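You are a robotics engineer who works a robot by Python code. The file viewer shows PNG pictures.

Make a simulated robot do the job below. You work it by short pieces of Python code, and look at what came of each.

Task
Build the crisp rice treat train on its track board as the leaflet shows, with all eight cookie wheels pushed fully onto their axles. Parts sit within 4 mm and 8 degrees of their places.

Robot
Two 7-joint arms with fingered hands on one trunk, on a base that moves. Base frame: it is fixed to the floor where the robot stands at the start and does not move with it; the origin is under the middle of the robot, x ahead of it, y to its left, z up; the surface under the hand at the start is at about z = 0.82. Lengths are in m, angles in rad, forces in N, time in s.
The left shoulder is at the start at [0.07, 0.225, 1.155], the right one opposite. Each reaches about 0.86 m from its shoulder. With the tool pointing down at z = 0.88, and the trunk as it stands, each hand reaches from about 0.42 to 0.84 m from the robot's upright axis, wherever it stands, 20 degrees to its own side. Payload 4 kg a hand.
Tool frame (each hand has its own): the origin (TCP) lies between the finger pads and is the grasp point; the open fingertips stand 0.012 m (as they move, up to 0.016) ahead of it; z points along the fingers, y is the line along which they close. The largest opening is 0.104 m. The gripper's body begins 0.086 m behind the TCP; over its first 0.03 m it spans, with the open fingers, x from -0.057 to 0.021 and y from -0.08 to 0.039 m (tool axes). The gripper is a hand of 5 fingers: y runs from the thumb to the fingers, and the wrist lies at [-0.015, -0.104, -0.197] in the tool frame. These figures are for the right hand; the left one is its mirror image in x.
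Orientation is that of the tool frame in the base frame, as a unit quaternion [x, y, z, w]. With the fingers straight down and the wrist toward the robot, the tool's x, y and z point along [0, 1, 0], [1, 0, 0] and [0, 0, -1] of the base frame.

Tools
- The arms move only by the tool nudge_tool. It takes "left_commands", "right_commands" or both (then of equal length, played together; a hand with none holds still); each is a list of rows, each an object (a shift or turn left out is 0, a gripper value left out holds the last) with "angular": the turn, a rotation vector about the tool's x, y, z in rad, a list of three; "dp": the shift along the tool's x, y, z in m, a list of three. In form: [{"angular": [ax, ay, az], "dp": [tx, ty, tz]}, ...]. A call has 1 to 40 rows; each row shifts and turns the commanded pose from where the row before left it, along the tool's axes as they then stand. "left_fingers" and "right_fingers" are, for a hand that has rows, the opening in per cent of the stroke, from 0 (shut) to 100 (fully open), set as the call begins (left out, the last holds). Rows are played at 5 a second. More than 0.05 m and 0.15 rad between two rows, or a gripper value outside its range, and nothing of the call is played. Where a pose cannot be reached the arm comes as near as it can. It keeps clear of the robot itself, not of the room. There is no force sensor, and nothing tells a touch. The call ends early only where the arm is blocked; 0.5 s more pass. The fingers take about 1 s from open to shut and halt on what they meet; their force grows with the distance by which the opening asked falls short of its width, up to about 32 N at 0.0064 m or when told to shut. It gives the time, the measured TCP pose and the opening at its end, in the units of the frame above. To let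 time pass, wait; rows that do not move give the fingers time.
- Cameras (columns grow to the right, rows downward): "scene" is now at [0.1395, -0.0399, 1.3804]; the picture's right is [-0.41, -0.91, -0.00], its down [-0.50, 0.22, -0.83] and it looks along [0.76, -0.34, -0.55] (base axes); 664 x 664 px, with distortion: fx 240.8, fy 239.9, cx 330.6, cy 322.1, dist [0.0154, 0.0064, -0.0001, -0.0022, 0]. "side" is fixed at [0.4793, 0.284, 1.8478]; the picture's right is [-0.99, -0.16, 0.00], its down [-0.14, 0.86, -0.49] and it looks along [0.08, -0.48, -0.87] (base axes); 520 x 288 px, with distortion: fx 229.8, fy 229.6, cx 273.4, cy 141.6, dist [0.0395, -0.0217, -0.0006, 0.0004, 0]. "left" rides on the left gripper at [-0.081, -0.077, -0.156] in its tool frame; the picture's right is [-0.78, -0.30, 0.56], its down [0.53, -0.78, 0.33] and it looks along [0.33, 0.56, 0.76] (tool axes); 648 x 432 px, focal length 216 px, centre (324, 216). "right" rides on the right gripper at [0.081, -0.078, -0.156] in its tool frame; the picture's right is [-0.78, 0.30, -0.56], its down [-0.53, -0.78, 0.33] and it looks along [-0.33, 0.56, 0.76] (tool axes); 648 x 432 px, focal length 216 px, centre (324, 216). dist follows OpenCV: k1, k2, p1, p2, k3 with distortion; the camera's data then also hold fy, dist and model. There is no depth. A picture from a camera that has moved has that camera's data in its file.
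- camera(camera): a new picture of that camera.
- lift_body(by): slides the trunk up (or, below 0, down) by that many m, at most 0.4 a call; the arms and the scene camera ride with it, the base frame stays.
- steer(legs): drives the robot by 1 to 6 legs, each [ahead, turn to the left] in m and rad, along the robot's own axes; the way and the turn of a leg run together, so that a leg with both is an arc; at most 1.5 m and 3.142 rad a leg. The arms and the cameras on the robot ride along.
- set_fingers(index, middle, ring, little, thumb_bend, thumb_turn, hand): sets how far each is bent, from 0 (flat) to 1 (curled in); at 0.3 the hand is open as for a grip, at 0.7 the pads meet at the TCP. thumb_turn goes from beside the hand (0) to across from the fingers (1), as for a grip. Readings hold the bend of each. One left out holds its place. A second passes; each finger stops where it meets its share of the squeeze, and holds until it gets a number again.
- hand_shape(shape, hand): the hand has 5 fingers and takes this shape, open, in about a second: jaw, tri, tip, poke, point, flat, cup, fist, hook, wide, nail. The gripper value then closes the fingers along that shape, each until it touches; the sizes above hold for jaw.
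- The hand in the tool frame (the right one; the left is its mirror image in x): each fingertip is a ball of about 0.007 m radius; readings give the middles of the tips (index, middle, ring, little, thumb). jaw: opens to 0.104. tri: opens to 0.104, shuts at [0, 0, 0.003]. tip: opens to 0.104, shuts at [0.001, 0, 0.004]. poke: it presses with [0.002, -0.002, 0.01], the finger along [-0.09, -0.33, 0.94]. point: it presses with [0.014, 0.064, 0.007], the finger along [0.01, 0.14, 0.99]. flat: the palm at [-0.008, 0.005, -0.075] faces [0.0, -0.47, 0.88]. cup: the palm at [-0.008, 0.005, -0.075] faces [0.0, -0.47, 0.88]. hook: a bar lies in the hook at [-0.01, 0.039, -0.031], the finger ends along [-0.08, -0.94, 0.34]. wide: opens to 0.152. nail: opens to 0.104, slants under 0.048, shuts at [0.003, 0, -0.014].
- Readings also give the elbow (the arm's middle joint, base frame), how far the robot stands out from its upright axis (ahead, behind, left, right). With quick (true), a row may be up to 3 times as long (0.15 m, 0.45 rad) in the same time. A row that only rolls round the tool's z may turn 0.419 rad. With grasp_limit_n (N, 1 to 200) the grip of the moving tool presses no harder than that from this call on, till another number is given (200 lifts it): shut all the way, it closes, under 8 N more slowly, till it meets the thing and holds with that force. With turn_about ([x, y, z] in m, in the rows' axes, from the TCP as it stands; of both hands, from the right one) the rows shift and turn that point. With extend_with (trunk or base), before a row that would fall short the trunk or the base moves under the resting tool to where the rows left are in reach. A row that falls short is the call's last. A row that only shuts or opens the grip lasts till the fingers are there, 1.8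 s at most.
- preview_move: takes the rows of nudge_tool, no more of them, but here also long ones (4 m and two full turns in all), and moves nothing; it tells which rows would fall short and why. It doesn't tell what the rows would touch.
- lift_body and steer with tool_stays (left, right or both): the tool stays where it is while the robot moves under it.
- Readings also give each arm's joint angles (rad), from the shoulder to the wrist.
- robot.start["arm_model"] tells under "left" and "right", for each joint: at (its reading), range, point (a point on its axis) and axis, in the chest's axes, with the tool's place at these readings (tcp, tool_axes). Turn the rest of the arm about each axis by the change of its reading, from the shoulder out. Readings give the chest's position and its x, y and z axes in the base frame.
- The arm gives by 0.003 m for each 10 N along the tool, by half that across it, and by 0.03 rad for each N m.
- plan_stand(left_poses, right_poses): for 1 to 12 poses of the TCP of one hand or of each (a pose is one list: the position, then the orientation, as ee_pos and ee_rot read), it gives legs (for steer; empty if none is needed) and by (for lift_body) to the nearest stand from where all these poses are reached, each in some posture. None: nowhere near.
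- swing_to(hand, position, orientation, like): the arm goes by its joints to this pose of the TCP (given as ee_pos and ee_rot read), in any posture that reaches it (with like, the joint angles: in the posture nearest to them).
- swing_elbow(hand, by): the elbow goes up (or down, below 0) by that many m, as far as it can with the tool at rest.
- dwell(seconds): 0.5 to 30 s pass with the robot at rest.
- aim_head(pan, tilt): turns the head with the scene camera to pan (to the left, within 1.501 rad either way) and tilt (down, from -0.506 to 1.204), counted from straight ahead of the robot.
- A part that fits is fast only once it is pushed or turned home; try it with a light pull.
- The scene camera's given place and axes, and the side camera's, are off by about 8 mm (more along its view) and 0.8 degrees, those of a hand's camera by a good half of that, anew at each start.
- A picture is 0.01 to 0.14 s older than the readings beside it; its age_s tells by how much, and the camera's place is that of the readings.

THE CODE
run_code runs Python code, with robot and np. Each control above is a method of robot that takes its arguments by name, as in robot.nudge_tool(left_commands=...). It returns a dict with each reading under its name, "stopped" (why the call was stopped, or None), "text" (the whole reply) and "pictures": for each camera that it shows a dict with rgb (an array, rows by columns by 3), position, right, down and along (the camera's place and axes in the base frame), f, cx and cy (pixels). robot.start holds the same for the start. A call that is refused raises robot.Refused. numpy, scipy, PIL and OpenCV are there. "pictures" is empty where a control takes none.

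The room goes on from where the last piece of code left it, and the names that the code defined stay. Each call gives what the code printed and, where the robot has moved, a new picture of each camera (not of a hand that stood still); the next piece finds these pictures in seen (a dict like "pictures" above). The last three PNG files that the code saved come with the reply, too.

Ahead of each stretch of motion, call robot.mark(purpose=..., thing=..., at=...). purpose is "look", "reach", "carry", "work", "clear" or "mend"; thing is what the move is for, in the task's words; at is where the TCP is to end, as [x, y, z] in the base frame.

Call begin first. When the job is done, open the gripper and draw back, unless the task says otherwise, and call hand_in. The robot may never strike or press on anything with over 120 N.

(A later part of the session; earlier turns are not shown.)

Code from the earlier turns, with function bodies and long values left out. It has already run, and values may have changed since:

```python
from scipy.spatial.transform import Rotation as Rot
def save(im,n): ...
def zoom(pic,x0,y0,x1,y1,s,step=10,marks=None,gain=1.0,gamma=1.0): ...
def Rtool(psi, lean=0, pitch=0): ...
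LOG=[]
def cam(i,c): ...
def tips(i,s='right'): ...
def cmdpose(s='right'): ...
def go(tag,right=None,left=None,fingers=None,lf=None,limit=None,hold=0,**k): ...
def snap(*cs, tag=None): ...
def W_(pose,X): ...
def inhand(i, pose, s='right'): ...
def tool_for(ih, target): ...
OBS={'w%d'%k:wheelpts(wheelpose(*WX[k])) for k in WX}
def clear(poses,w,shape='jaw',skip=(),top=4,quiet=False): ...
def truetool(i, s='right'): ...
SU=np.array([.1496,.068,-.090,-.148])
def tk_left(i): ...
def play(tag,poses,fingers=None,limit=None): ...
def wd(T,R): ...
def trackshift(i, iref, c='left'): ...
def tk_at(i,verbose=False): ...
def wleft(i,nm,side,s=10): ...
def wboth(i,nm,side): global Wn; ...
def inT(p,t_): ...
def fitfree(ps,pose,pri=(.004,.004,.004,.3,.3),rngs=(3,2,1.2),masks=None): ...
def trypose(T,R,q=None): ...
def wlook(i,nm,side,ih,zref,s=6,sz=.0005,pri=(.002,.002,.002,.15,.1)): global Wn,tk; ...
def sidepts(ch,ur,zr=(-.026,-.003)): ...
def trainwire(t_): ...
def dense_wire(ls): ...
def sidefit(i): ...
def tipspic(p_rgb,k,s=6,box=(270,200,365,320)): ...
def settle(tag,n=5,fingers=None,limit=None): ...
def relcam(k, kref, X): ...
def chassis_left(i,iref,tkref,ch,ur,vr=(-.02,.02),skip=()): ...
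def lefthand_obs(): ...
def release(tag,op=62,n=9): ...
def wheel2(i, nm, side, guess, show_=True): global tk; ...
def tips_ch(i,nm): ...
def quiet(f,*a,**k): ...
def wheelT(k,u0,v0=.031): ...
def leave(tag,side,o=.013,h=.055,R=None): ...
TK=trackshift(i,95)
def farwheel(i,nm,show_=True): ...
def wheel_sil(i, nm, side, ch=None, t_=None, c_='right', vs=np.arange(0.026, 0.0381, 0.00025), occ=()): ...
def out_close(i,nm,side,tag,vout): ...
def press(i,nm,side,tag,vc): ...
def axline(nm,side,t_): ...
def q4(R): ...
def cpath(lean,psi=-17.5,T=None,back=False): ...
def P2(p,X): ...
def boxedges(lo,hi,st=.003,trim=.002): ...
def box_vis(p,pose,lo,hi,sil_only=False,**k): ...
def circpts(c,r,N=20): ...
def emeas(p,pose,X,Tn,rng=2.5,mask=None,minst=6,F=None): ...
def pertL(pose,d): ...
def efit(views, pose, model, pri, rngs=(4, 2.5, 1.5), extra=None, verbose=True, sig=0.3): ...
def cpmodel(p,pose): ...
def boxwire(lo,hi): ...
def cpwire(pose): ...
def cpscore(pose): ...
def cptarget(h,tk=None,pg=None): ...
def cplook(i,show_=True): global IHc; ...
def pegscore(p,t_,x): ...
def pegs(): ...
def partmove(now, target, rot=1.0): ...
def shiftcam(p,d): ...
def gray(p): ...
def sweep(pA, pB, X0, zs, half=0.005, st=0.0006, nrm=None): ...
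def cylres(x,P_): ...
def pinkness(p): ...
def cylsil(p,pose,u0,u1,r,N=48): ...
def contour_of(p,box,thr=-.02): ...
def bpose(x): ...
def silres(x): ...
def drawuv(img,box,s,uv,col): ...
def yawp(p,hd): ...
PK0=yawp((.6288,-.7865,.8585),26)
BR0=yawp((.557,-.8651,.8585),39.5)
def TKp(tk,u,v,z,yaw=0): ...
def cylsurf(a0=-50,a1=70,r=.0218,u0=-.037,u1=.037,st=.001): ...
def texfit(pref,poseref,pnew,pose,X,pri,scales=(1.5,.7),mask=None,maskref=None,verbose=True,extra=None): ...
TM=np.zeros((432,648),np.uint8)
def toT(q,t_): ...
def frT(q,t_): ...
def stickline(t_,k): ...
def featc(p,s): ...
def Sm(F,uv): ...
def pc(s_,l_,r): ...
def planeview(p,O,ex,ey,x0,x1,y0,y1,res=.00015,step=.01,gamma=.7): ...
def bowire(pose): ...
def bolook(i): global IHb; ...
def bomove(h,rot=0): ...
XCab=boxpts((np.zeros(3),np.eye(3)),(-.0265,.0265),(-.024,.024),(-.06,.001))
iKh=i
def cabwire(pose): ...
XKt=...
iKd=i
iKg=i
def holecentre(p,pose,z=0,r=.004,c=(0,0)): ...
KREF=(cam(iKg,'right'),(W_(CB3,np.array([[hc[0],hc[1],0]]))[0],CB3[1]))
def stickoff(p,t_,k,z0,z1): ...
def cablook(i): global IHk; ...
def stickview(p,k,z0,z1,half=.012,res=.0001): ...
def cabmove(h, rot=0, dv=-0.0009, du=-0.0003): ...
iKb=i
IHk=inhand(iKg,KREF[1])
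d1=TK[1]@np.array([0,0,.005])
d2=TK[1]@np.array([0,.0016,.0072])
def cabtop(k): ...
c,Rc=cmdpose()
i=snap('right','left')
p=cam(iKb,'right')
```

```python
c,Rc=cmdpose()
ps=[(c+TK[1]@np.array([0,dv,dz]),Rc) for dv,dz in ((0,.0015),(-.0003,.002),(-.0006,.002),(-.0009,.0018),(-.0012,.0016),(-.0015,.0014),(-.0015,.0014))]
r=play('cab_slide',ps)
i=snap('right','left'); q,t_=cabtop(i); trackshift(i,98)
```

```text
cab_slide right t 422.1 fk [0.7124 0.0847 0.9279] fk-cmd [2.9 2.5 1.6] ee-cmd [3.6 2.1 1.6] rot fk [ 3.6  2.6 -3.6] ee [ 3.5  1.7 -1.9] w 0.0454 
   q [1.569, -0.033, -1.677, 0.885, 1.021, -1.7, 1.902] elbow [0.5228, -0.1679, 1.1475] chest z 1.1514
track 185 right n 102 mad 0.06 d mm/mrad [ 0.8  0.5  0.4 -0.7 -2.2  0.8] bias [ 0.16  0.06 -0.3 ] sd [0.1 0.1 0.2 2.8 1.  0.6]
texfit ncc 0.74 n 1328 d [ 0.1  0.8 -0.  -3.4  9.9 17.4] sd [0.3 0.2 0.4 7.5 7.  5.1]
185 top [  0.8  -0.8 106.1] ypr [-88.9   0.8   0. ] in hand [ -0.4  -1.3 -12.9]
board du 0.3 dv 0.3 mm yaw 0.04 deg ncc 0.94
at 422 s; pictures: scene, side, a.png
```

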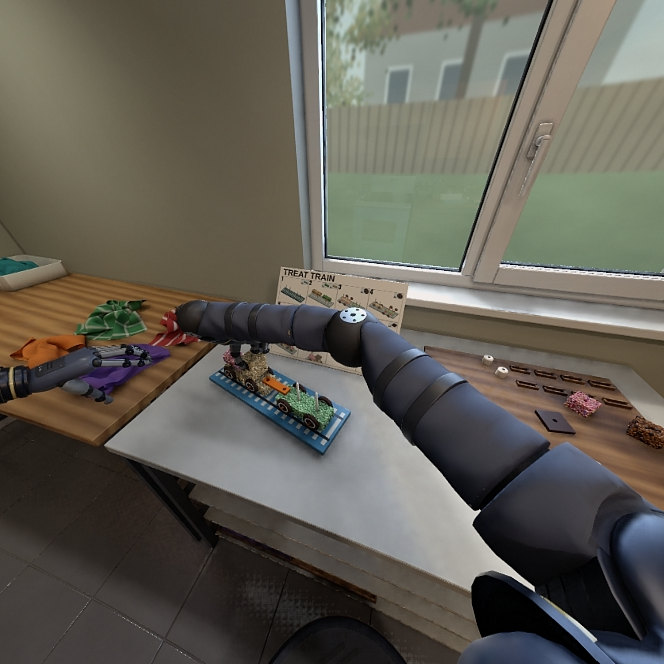

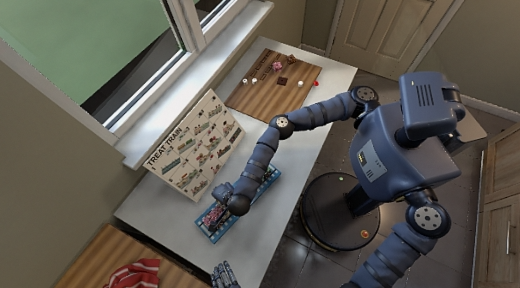

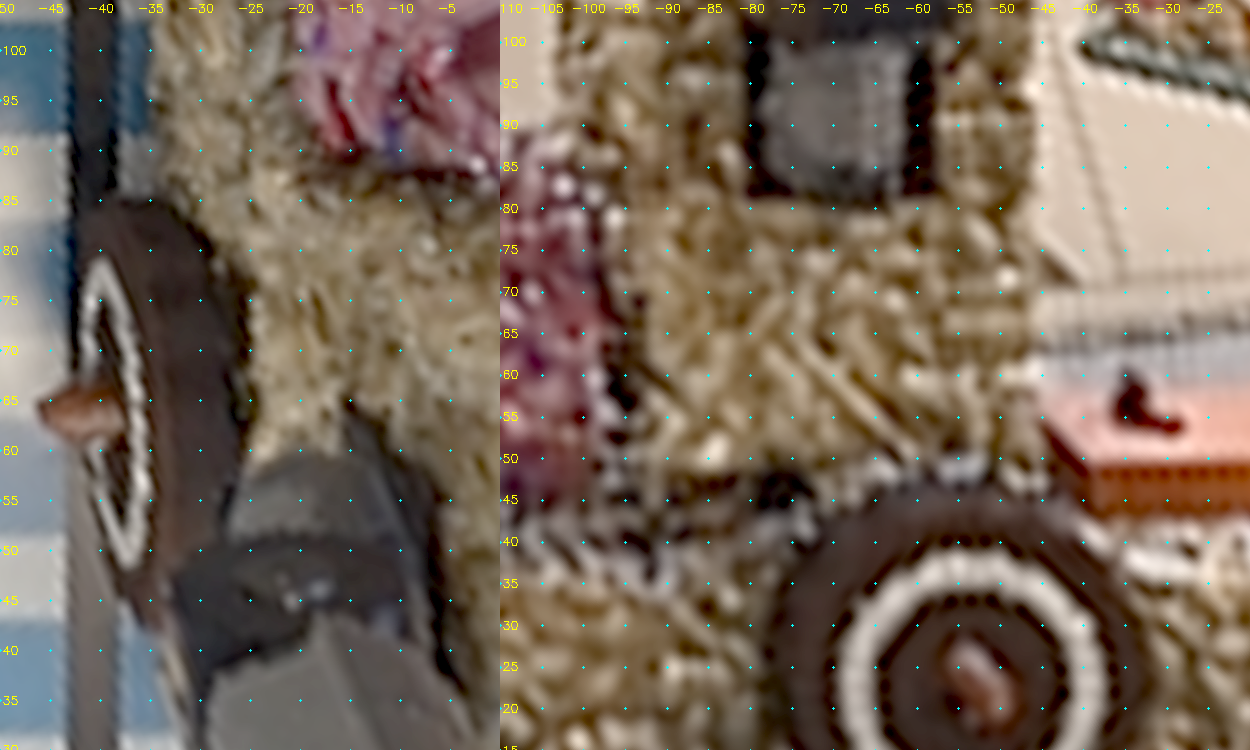

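```python
c,Rc=cmdpose()
ps=[(c+TK[1]@np.array([0,dv,dz]),Rc) for dv,dz in ((0,.0015),(0,.0028),(0,.0036),(0,.0036))]
r=play('cab_unload',ps)
i=snap('right','left'); q,t_=cabtop(i)
```

```text
cab_unload right t 423.1 fk [0.7129 0.0844 0.929 ] fk-cmd [ 2.8  2.3 -0.9] ee-cmd [ 3.4  3.8 -1.5] rot fk [ 0.9  0.3 -2.4] ee [-2.   3.3 -0. ] w 0.0453 
   q [1.571, -0.033, -1.677, 0.887, 1.019, -1.703, 1.901] elbow [0.5217, -0.1671, 1.1498] chest z 1.1514
track 186 right n 89 mad 0.07 d mm/mrad [ 0.9 -0.2  0.  -1.  -3.5  2. ] bias [ 0.17  0.08 -0.32] sd [0.1 0.2 0.2 2.8 1.1 0.6]
texfit ncc 0.74 n 1328 d [-0.5  0.7 -0.  -1.1  5.5 14.6] sd [0.3 0.2 0.4 7.4 7.  5.1]
186 top [  0.7  -0.3 107.5] ypr [-89.1   0.4  -0. ] in hand [ -0.5  -1.9 -12.9]
at 423 s; pictures: scene, side, a.png
```

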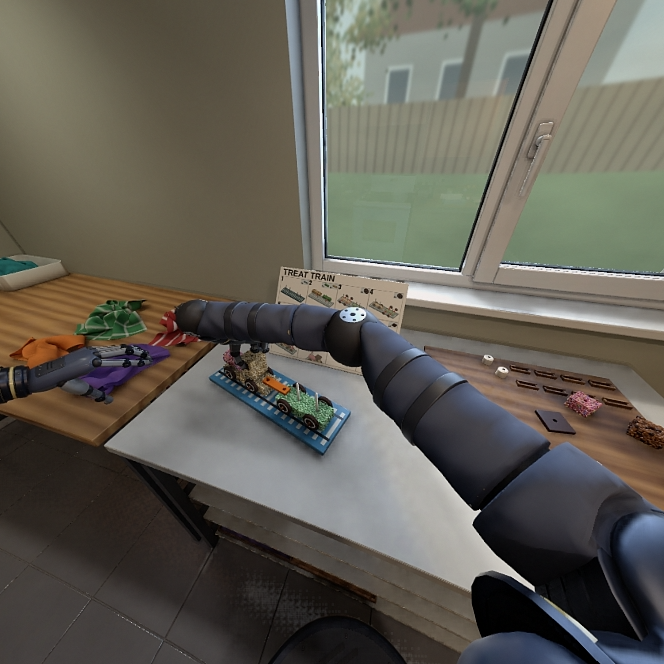

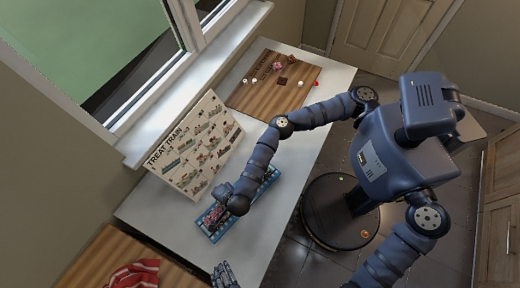

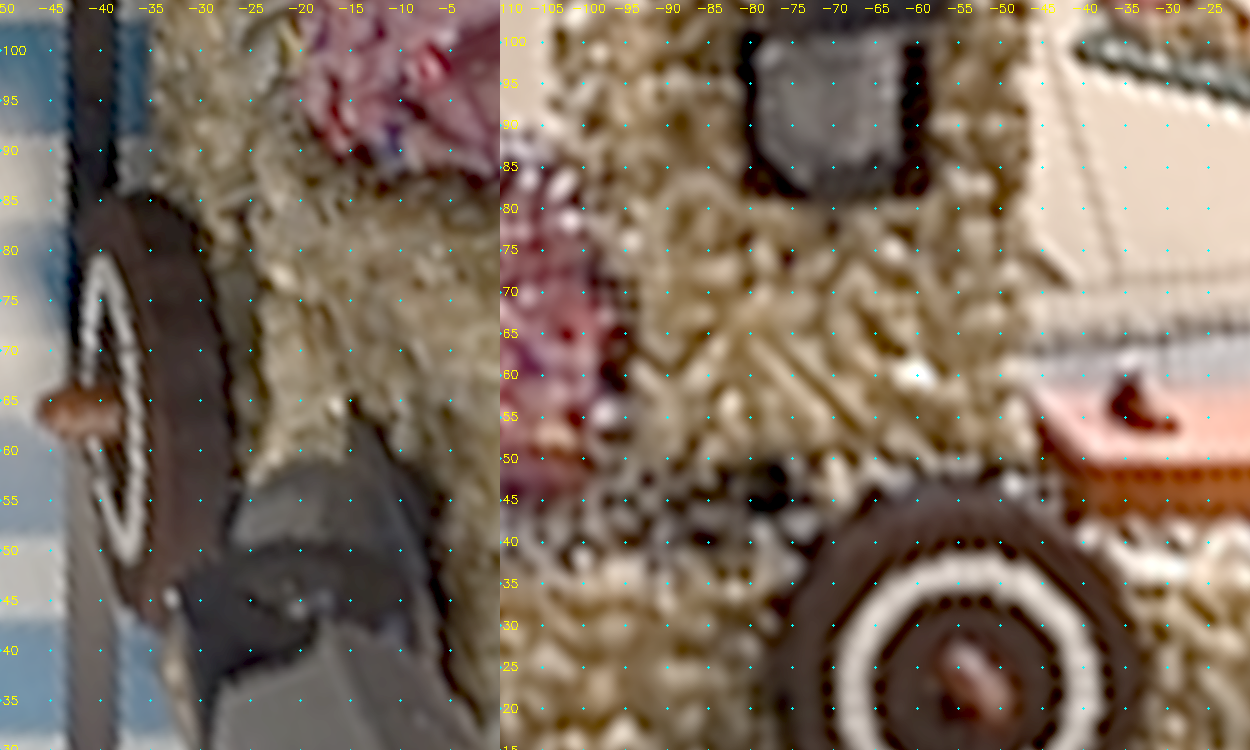

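```python
c,Rc=cmdpose()
ps=[(c+TK[1]@np.array([du,dv,dz]),Rc) for du,dv,dz in ((-.0003,.0003,-.0005),(-.0005,.0004,-.0015),(-.0005,.0005,-.0025),(-.0005,.0006,-.0035),(-.0005,.0006,-.0042))]
r=play('cab_in4',ps)
i=snap('right','left'); q,t_=cabtop(i)
```

```text
cab_in4 right t 424.8 fk [0.7127 0.0842 0.9249] fk-cmd [ 3.3  2.1 -0.8] ee-cmd [ 2.   2.7 -1.4] rot fk [ 0.  -0.9 -3.2] ee [-3.7  2.3 -0. ] w 0.0453 
   q [1.564, -0.033, -1.679, 0.888, 1.014, -1.7, 1.906] elbow [0.5195, -0.168, 1.1433] chest z 1.1514
track 187 right n 93 mad 0.07 d mm/mrad [ 1.  -0.5  0.2 -1.1 -3.1  0.5] bias [ 0.15  0.04 -0.32] sd [0.1 0.1 0.2 2.8 1.1 0.6]
texfit ncc 0.75 n 1328 d [-0.6  1.1 -0.   0.2  4.   1.3] sd [0.3 0.2 0.4 7.4 7.  5. ]
187 top [  0.7   0.4 103.2] ypr [-89.8   0.2   0.1] in hand [ -0.1  -2.1 -12.9]
at 425 s; pictures: scene, right, side, a.png
```

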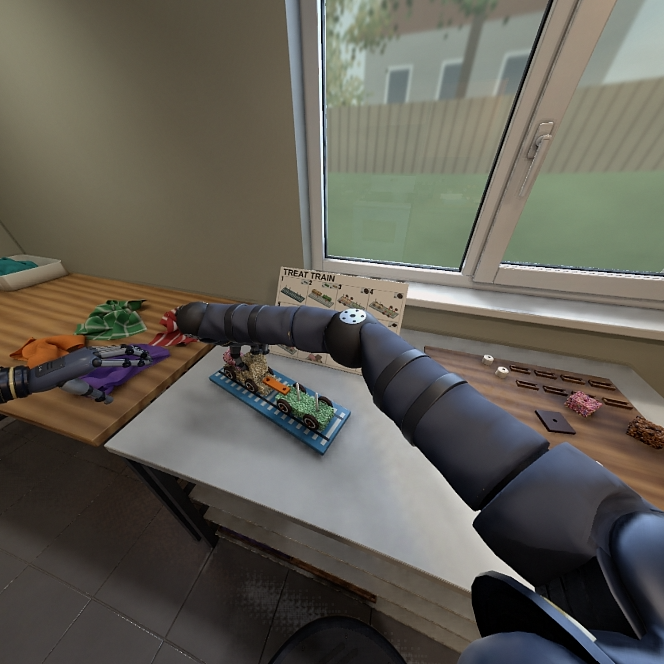

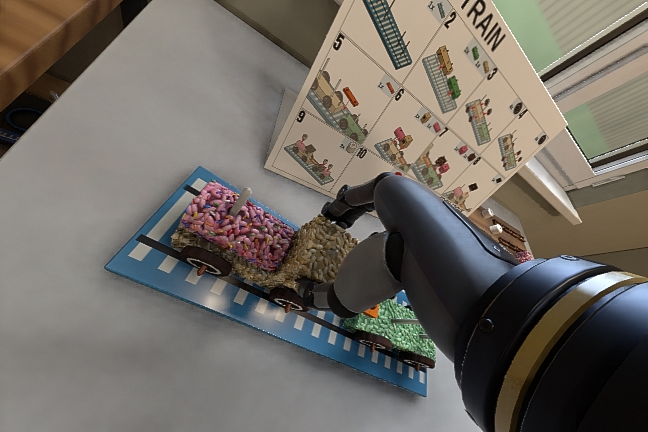

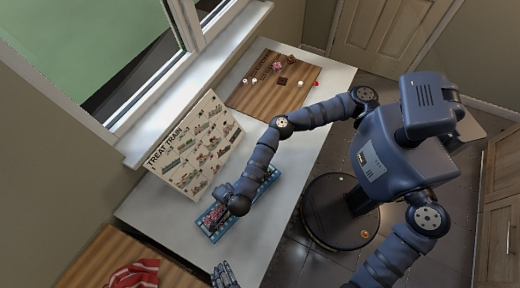

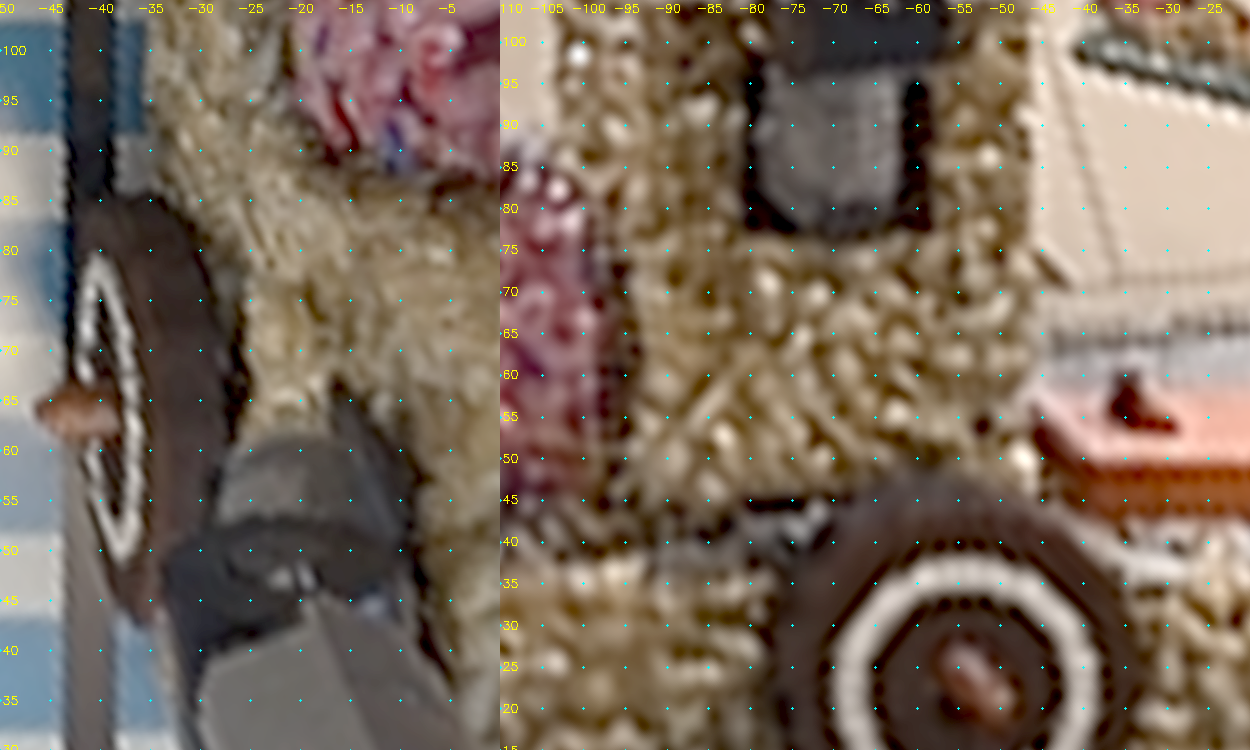

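```python
robot.mark(purpose='carry',thing='tan cab',at=[float(x) for x in cmdpose()[0]-[0,0,.012]])
c,Rc=cmdpose()
ps=[(c+TK[1]@np.array([-.0004*min(1,z/.006),0,-z]),Rc) for z in (.002,.005,.008,.0105,.012,.0128)]
r=play('cab_in5',ps)
i=snap('right','left'); q,t_=cabtop(i)
```

```text
cab_in5 right t 426.4 fk [0.7124 0.0833 0.9146] fk-cmd [4.  1.8 1.7] ee-cmd [5.2 2.1 1.5] rot fk [ 0.4 -1.4 -3.6] ee [ 0.9 -2.  -1.8] w 0.0454 
   q [1.545, -0.033, -1.682, 0.885, 1.002, -1.688, 1.913] elbow [0.5214, -0.1659, 1.138] chest z 1.1515
track 188 right n 92 mad 0.05 d mm/mrad [ 0.3  0.   0.3 -1.  -1.1  0.7] bias [ 0.15  0.05 -0.33] sd [0.1 0.1 0.2 2.8 1.1 0.6]
texfit ncc 0.65 n 1328 d [-0.4  0.8  0.   2.3  4.9  2.9] sd [0.3 0.2 0.4 7.6 7.1 5.3]
188 top [-0.1 -0.6 93.1] ypr [-89.8   0.2   0.4] in hand [ -0.4  -1.8 -13. ]
at 427 s; pictures: scene, right, side, a.png
```

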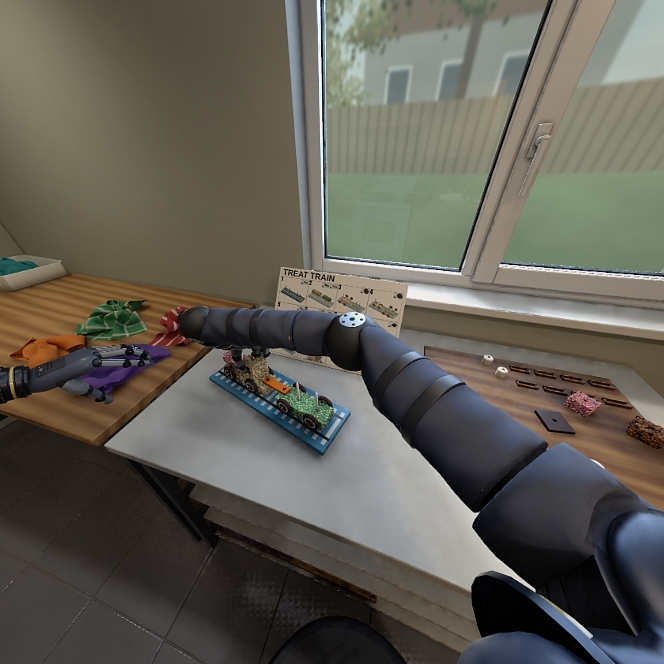

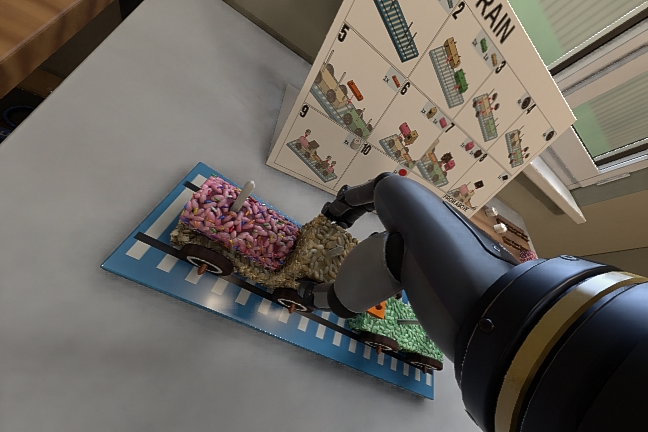

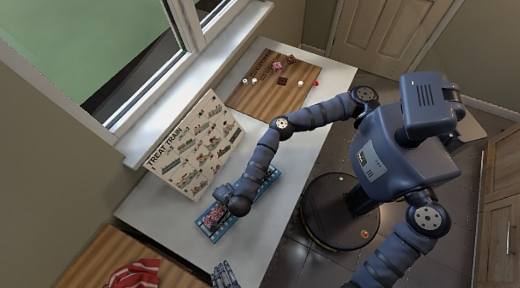

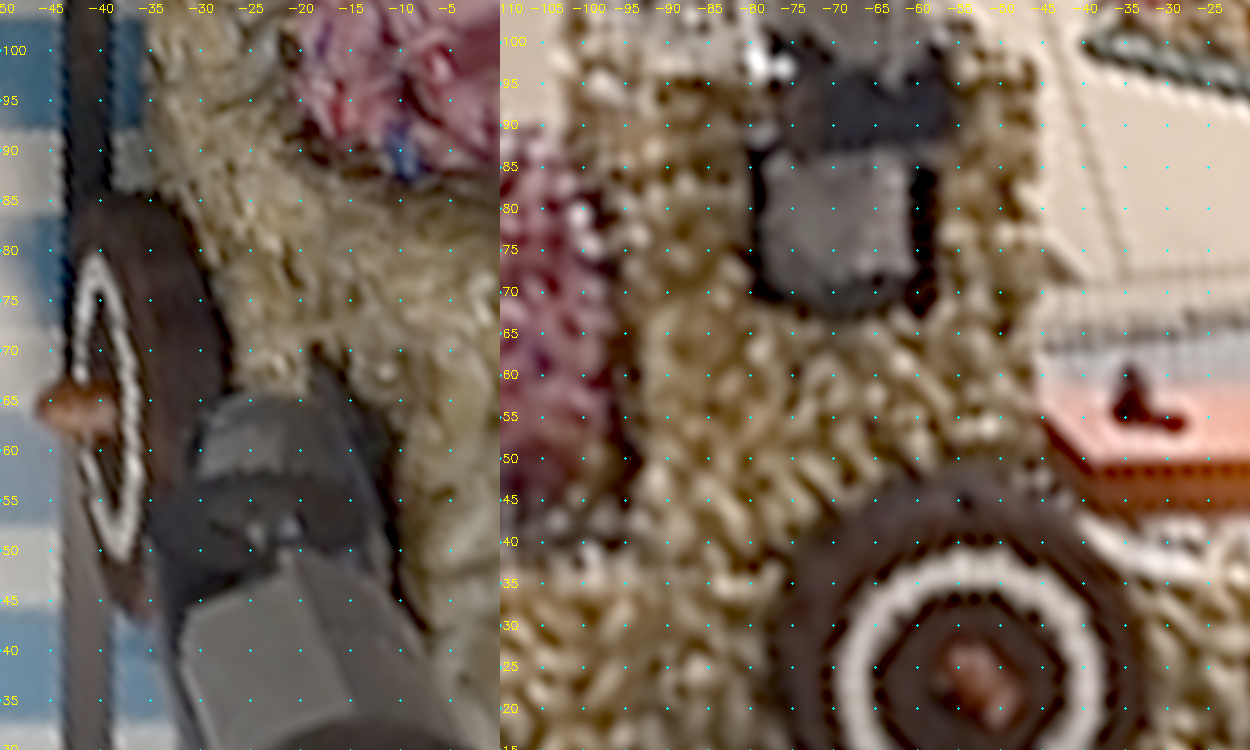

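```python
c,Rc=cmdpose()
r=play('cab_unload2',[(c+[0,0,.0015],Rc),(c+[0,0,.003],Rc)])
robot.mark(purpose='clear',thing='tan cab',at=[float(x) for x in c+[0,0,.07]])
r=settle('cab_open',9,fingers=68)
i=snap('right','left'); q,t_=cabtop(i)
tp=tips(i); print('tips in cab frame mm\n',np.round((tp-q[0])@q[1]*1e3,1)[[0,1,4]])
CABTK=toT(q,t_)
OBS['cab_on']=W_(TKp(TK,SU[1],0,.093,-90),XCab)
# plan the brown cube
for psi in (39.5,-50.5,-140.5):
    R=Rtool(psi); T=BR0[0]+[0,0,-.013]
    print(psi,round(wd(T,R),3),end=' '); clear([(T+[0,0,h],R) for h in (0,.02)],.066,'tri',skip=('brown',))
for psi in (26,-64):
    R=Rtool(psi); T=PK0[0]+[0,0,-.013]
    print(psi,round(wd(T,R),3),end=' '); clear([(T+[0,0,h],R) for h in (0,.02)],.066,'tri',skip=('pink','brown'))
for k in (2,3):
  for yaw in (0,-90):
    T,R=TKp(TK,SU[k],0,.033+.03-.011)[0],Rtool(56.6+yaw)
    print('stick',k,yaw,round(wd(T,R),3),np.round(trypose(T,R)[0],2),end=' '); clear([(T+[0,0,h],R) for h in (0,.02,.04,.06)],.06,'tri',top=5)
```

```text
cab_unload2 right t 427.8 fk [0.7108 0.0856 0.9153] fk-cmd [ 2.9  1.6 -0.6] ee-cmd [ 5.7 -0.4 -1.1] rot fk [ 0.3  0.9 -1.4] ee [-0.1 -0.2 -2. ] w 0.0453 
   q [1.546, -0.03, -1.679, 0.892, 1.002, -1.691, 1.913] elbow [0.5214, -0.1658, 1.1408] chest z 1.1518
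cab_open t 430.7 w 0.0715 tips [[0.0091, 0.0416, 0.0042], [0.0006, -0.0432, 0.0024]] [0.43, 0.43, 0.95, 0.96, 0.43, 0.99]
track 190 right n 96 mad 0.06 d mm/mrad [ 1.3  2.2  0.6 -1.3 -1.9  2.4] bias [ 0.15  0.08 -0.34] sd [0.1 0.1 0.2 2.7 1.1 0.6]
texfit ncc 0.65 n 1328 d [-0.9  1.5  0.3  3.5  6.2  7.5] sd [0.3 0.2 0.5 7.7 7.  5.1]
190 top [ 0.1 -0.2 93.5] ypr [-89.5   0.3   0.3] in hand [  0.2  -2.4 -13.2]
tips in cab frame mm
 [[ 44.3   8.5 -16.8]
 [ 44.9  -8.6 -16.4]
 [-40.6   0.8 -16.2]]
39.5 0.677 clear mm [('pink', 24.9, 4), ('roof', 104.9, 1), ('m3', 173.4, 0), ('ring', 206.8, 22)]
-50.5 0.541 clear mm [('pink', 71.4, 2), ('roof', 110.5, 13), ('m3', 145.6, 13), ('ring', 172.0, 13)]
-140.5 0.618 clear mm [('pink', 23.7, 13), ('roof', 110.7, 13), ('m3', 154.0, 10), ('ring', 179.3, 9)]
26 0.615 clear mm [('roof', 56.3, 2), ('m2', 110.7, 0), ('m3', 149.3, 22), ('m1', 155.5, 0)]
-64 0.516 clear mm [('roof', 22.3, 14), ('m3', 133.3, 13), ('m2', 141.1, 12), ('m1', 173.9, 22)]
stick 2 0 0.397 [ 1.26  0.85 -1.4   1.93  1.02 -1.02  0.59] clear mm [('coupling', 1.9, 2), ('s3', 2.8, 13), ('wagon', 4.2, 2), ('on_gF-1', 7.1, 5), ('on_gF1', 10.2, 2)]
stick 2 -90 0.443 [ 1.67  0.38 -1.91  1.74  1.16 -1.72  2.37] clear mm [('on_gF-1', 0.8, 2), ('on_gF1', 3.9, 14), ('s3', 5.9, 10), ('wagon', 12.3, 14), ('s2', 15.6, 12)]
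stick 3 0 0.348 [ 1.23  1.01 -1.4   2.12  1.   -1.01  0.62] clear mm [('s2', 3.2, 0), ('wagon', 9.8, 2), ('s3', 16.0, 12), ('on_gR-1', 18.9, 5), ('on_gR1', 19.5, 2)]
stick 3 -90 0.386 [ 1.69  0.51 -1.93  1.97  1.15 -1.76  2.47] clear mm [('on_gR1', -3.7, 14), ('on_gR-1', -3.0, 5), ('wagon', 11.9, 14), ('s3', 15.6, 12), ('board', 39.5, 2)]
at 431 s; pictures: scene, right, side, a.png
```

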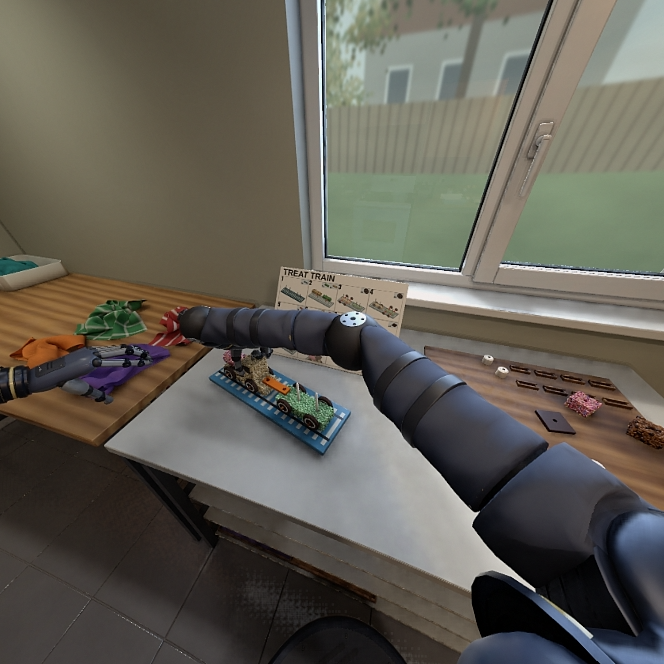

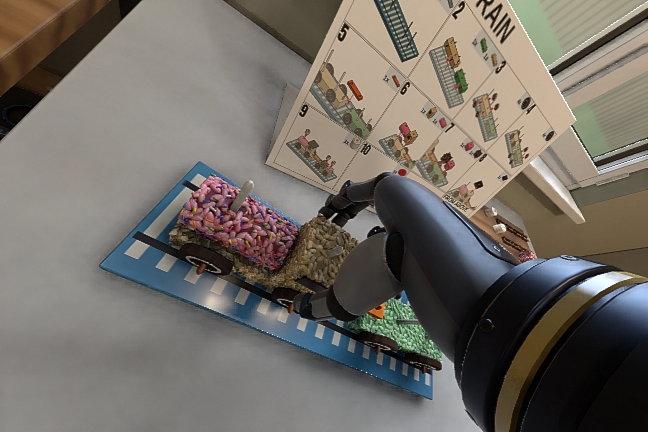

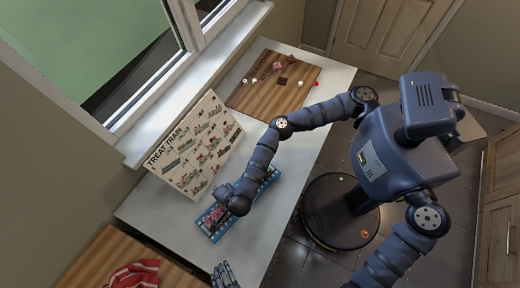

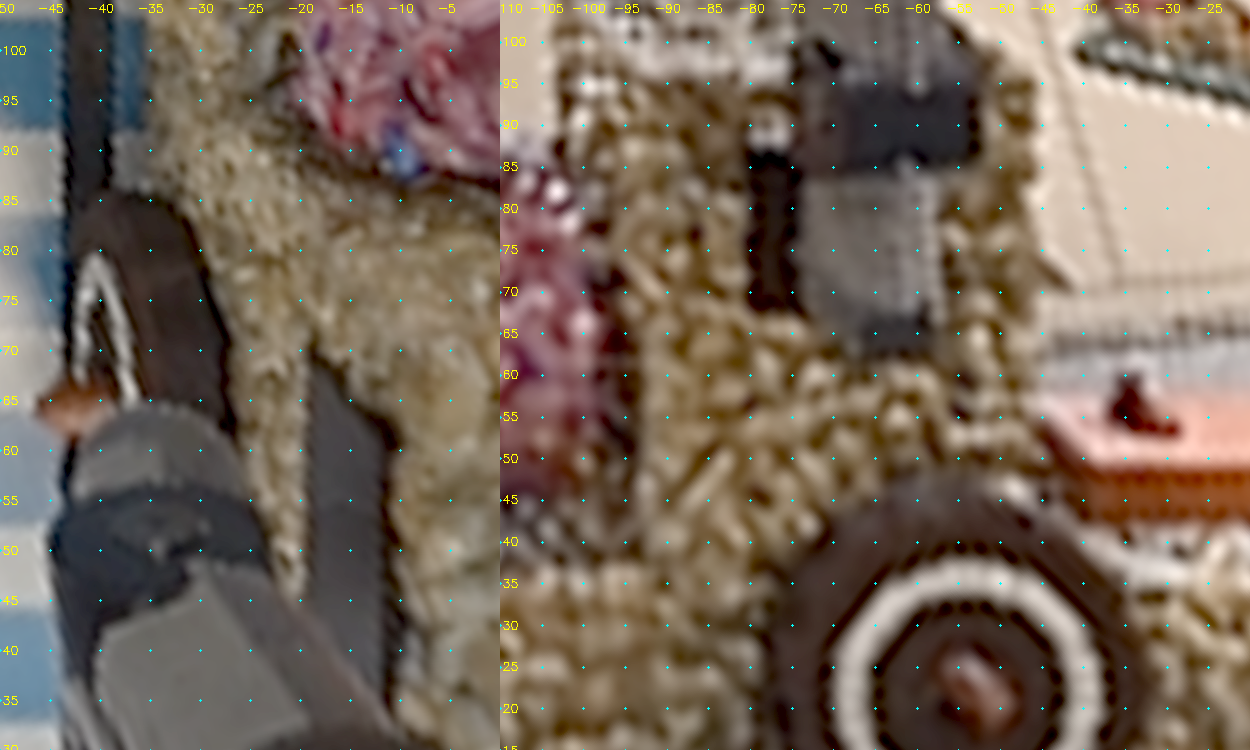

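```python
import inspect
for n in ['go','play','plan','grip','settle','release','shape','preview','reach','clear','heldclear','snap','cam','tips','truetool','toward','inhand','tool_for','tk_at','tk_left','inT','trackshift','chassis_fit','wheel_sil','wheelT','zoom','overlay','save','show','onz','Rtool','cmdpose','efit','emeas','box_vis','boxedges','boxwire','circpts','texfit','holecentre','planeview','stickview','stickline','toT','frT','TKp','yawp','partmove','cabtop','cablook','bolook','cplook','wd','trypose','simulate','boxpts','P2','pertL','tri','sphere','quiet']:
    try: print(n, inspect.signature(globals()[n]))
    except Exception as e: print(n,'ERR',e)
print(cmdpose())
print(len(LOG))
print(OBS.keys())
```

```text
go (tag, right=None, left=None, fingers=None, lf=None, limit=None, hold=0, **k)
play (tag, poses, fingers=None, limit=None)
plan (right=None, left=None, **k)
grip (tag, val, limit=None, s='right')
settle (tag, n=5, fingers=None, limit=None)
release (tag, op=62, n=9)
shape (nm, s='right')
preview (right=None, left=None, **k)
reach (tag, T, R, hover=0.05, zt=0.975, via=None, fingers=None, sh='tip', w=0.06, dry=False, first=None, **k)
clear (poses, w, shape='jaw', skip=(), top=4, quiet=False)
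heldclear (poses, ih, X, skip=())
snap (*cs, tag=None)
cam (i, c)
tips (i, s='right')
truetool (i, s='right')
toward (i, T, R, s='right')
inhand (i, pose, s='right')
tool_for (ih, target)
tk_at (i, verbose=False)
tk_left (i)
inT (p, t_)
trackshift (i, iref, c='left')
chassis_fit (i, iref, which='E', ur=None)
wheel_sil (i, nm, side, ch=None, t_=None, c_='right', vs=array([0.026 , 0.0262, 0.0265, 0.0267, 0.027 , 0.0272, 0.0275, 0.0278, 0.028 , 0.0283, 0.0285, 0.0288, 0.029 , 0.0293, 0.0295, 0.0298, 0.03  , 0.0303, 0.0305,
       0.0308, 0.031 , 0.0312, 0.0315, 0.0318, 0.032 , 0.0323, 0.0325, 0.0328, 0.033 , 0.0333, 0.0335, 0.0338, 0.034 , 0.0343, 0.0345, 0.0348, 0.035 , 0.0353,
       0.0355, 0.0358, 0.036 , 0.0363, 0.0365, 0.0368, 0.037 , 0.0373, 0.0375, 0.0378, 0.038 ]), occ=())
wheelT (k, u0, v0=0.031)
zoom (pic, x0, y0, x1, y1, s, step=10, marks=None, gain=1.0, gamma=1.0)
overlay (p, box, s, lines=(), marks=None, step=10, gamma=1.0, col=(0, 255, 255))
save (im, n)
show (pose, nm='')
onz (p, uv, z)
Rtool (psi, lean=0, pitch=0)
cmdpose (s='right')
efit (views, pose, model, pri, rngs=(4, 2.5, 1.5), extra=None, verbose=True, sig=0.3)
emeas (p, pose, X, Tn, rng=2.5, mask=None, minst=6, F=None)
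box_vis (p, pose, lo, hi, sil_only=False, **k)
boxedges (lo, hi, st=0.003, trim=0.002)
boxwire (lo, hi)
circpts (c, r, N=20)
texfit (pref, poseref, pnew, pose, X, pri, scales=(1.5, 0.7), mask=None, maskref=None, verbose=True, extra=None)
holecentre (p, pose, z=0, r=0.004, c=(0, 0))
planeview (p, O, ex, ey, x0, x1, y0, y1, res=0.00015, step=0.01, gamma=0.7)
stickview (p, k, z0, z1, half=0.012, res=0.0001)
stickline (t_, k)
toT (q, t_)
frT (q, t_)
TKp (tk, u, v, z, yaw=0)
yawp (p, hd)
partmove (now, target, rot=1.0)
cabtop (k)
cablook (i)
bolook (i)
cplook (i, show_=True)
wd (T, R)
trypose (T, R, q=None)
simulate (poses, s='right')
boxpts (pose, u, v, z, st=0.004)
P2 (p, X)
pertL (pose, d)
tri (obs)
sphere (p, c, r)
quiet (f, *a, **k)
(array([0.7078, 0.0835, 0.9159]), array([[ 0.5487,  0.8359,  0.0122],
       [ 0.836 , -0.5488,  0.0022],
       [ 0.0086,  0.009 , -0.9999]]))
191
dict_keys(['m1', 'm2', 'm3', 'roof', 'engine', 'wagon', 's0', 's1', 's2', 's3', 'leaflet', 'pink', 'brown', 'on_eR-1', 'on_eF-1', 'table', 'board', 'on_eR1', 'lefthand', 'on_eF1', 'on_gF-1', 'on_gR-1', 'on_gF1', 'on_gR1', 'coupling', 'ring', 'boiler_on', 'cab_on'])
at 431 s; pictures: none, as the robot has not moved
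```

```python
T,R=cmdpose()
robot.mark(purpose='clear',thing='tan cab',at=[float(T[0]),float(T[1]),float(T[2]+.07)])
r=go('cab_up',right=[(T+np.array([0,0,.07]),R)])
print(len(LOG))
i=snap('right','left','scene','side',tag='cab_up_look')
print(i)
```

```text
cab_up right t 432.5 fk [0.7124 0.0828 0.9841] fk-cmd [ 3.4  0.8 -1.8] ee-cmd [ 4.1  0.3 -1.8] rot fk [ 0.2  1.2 -2. ] ee [-1.   1.5 -1.8] w 0.0715 
   q [1.658, -0.024, -1.641, 0.899, 1.058, -1.77, 1.855] elbow [0.523, -0.1699, 1.1793] chest z 1.1515
192
191
at 433 s; pictures: scene, right, side
```

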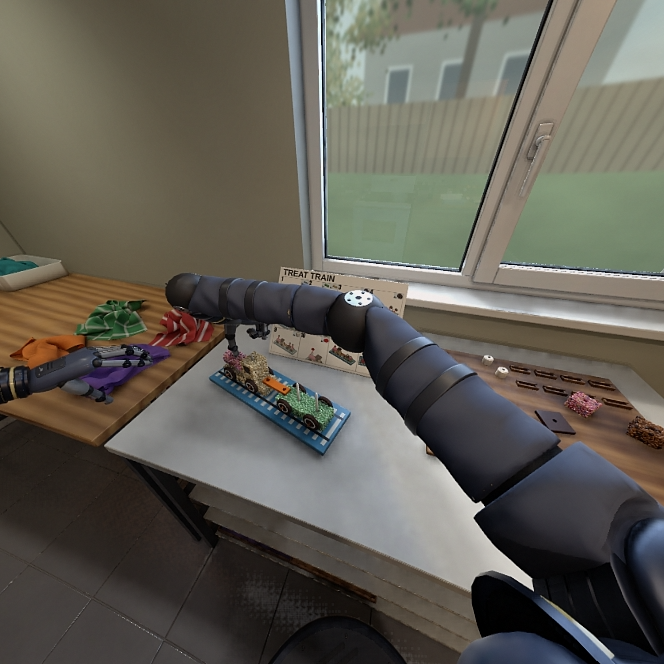

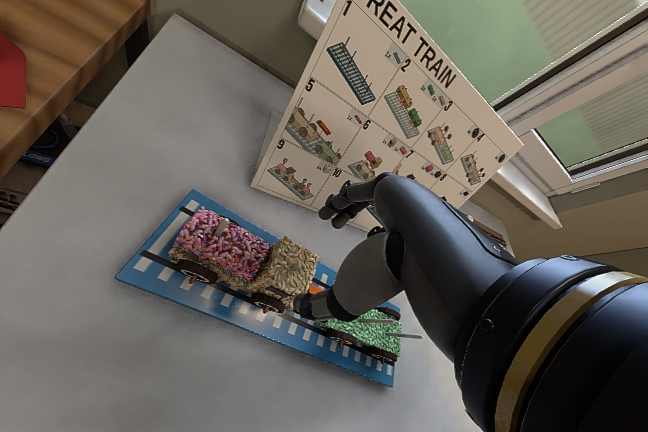

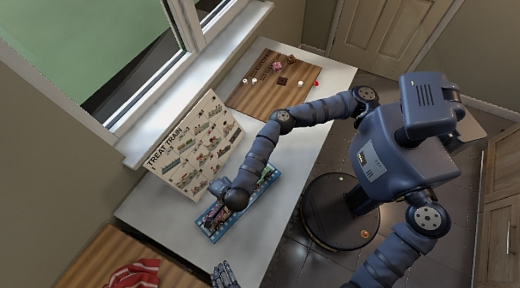

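```python
print(len(LOG), LOG[191].keys() if isinstance(LOG[191],dict) else type(LOG[191]))
p=cam(191,'left')
save(zoom(p,150,80,500,380,3,step=50,gamma=.8),'a.png')
p=cam(176,'right')
from PIL import Image
Image.fromarray(p['rgb']).resize((1296,864),Image.LANCZOS).save('b.png')
p=cam(177,'right')
Image.fromarray(p['rgb']).resize((1296,864),Image.LANCZOS).save('c.png')
```

```text
192 dict_keys(['stopped', 'text', 'clock', 'left_ee_pos', 'left_ee_rot', 'left_width', 'left_shape', 'left_bend', 'left_fingertips', 'left_joint angles', 'left_elbow', 'right_ee_pos', 'right_ee_rot', 'right_width', 'right_shape', 'right_bend', 'right_fingertips', 'right_joint angles', 'right_elbow', "right joints allow a turn about the tool's z of", 'trunk travel left (down, up)', 'robot x, y, heading', 'stands out', 'chest position', 'chest axes', 'head pan, tilt', 'pictures', 'tag', 'seen', 'cmd'])
at 433 s; pictures: a.png, b.png, c.png
```

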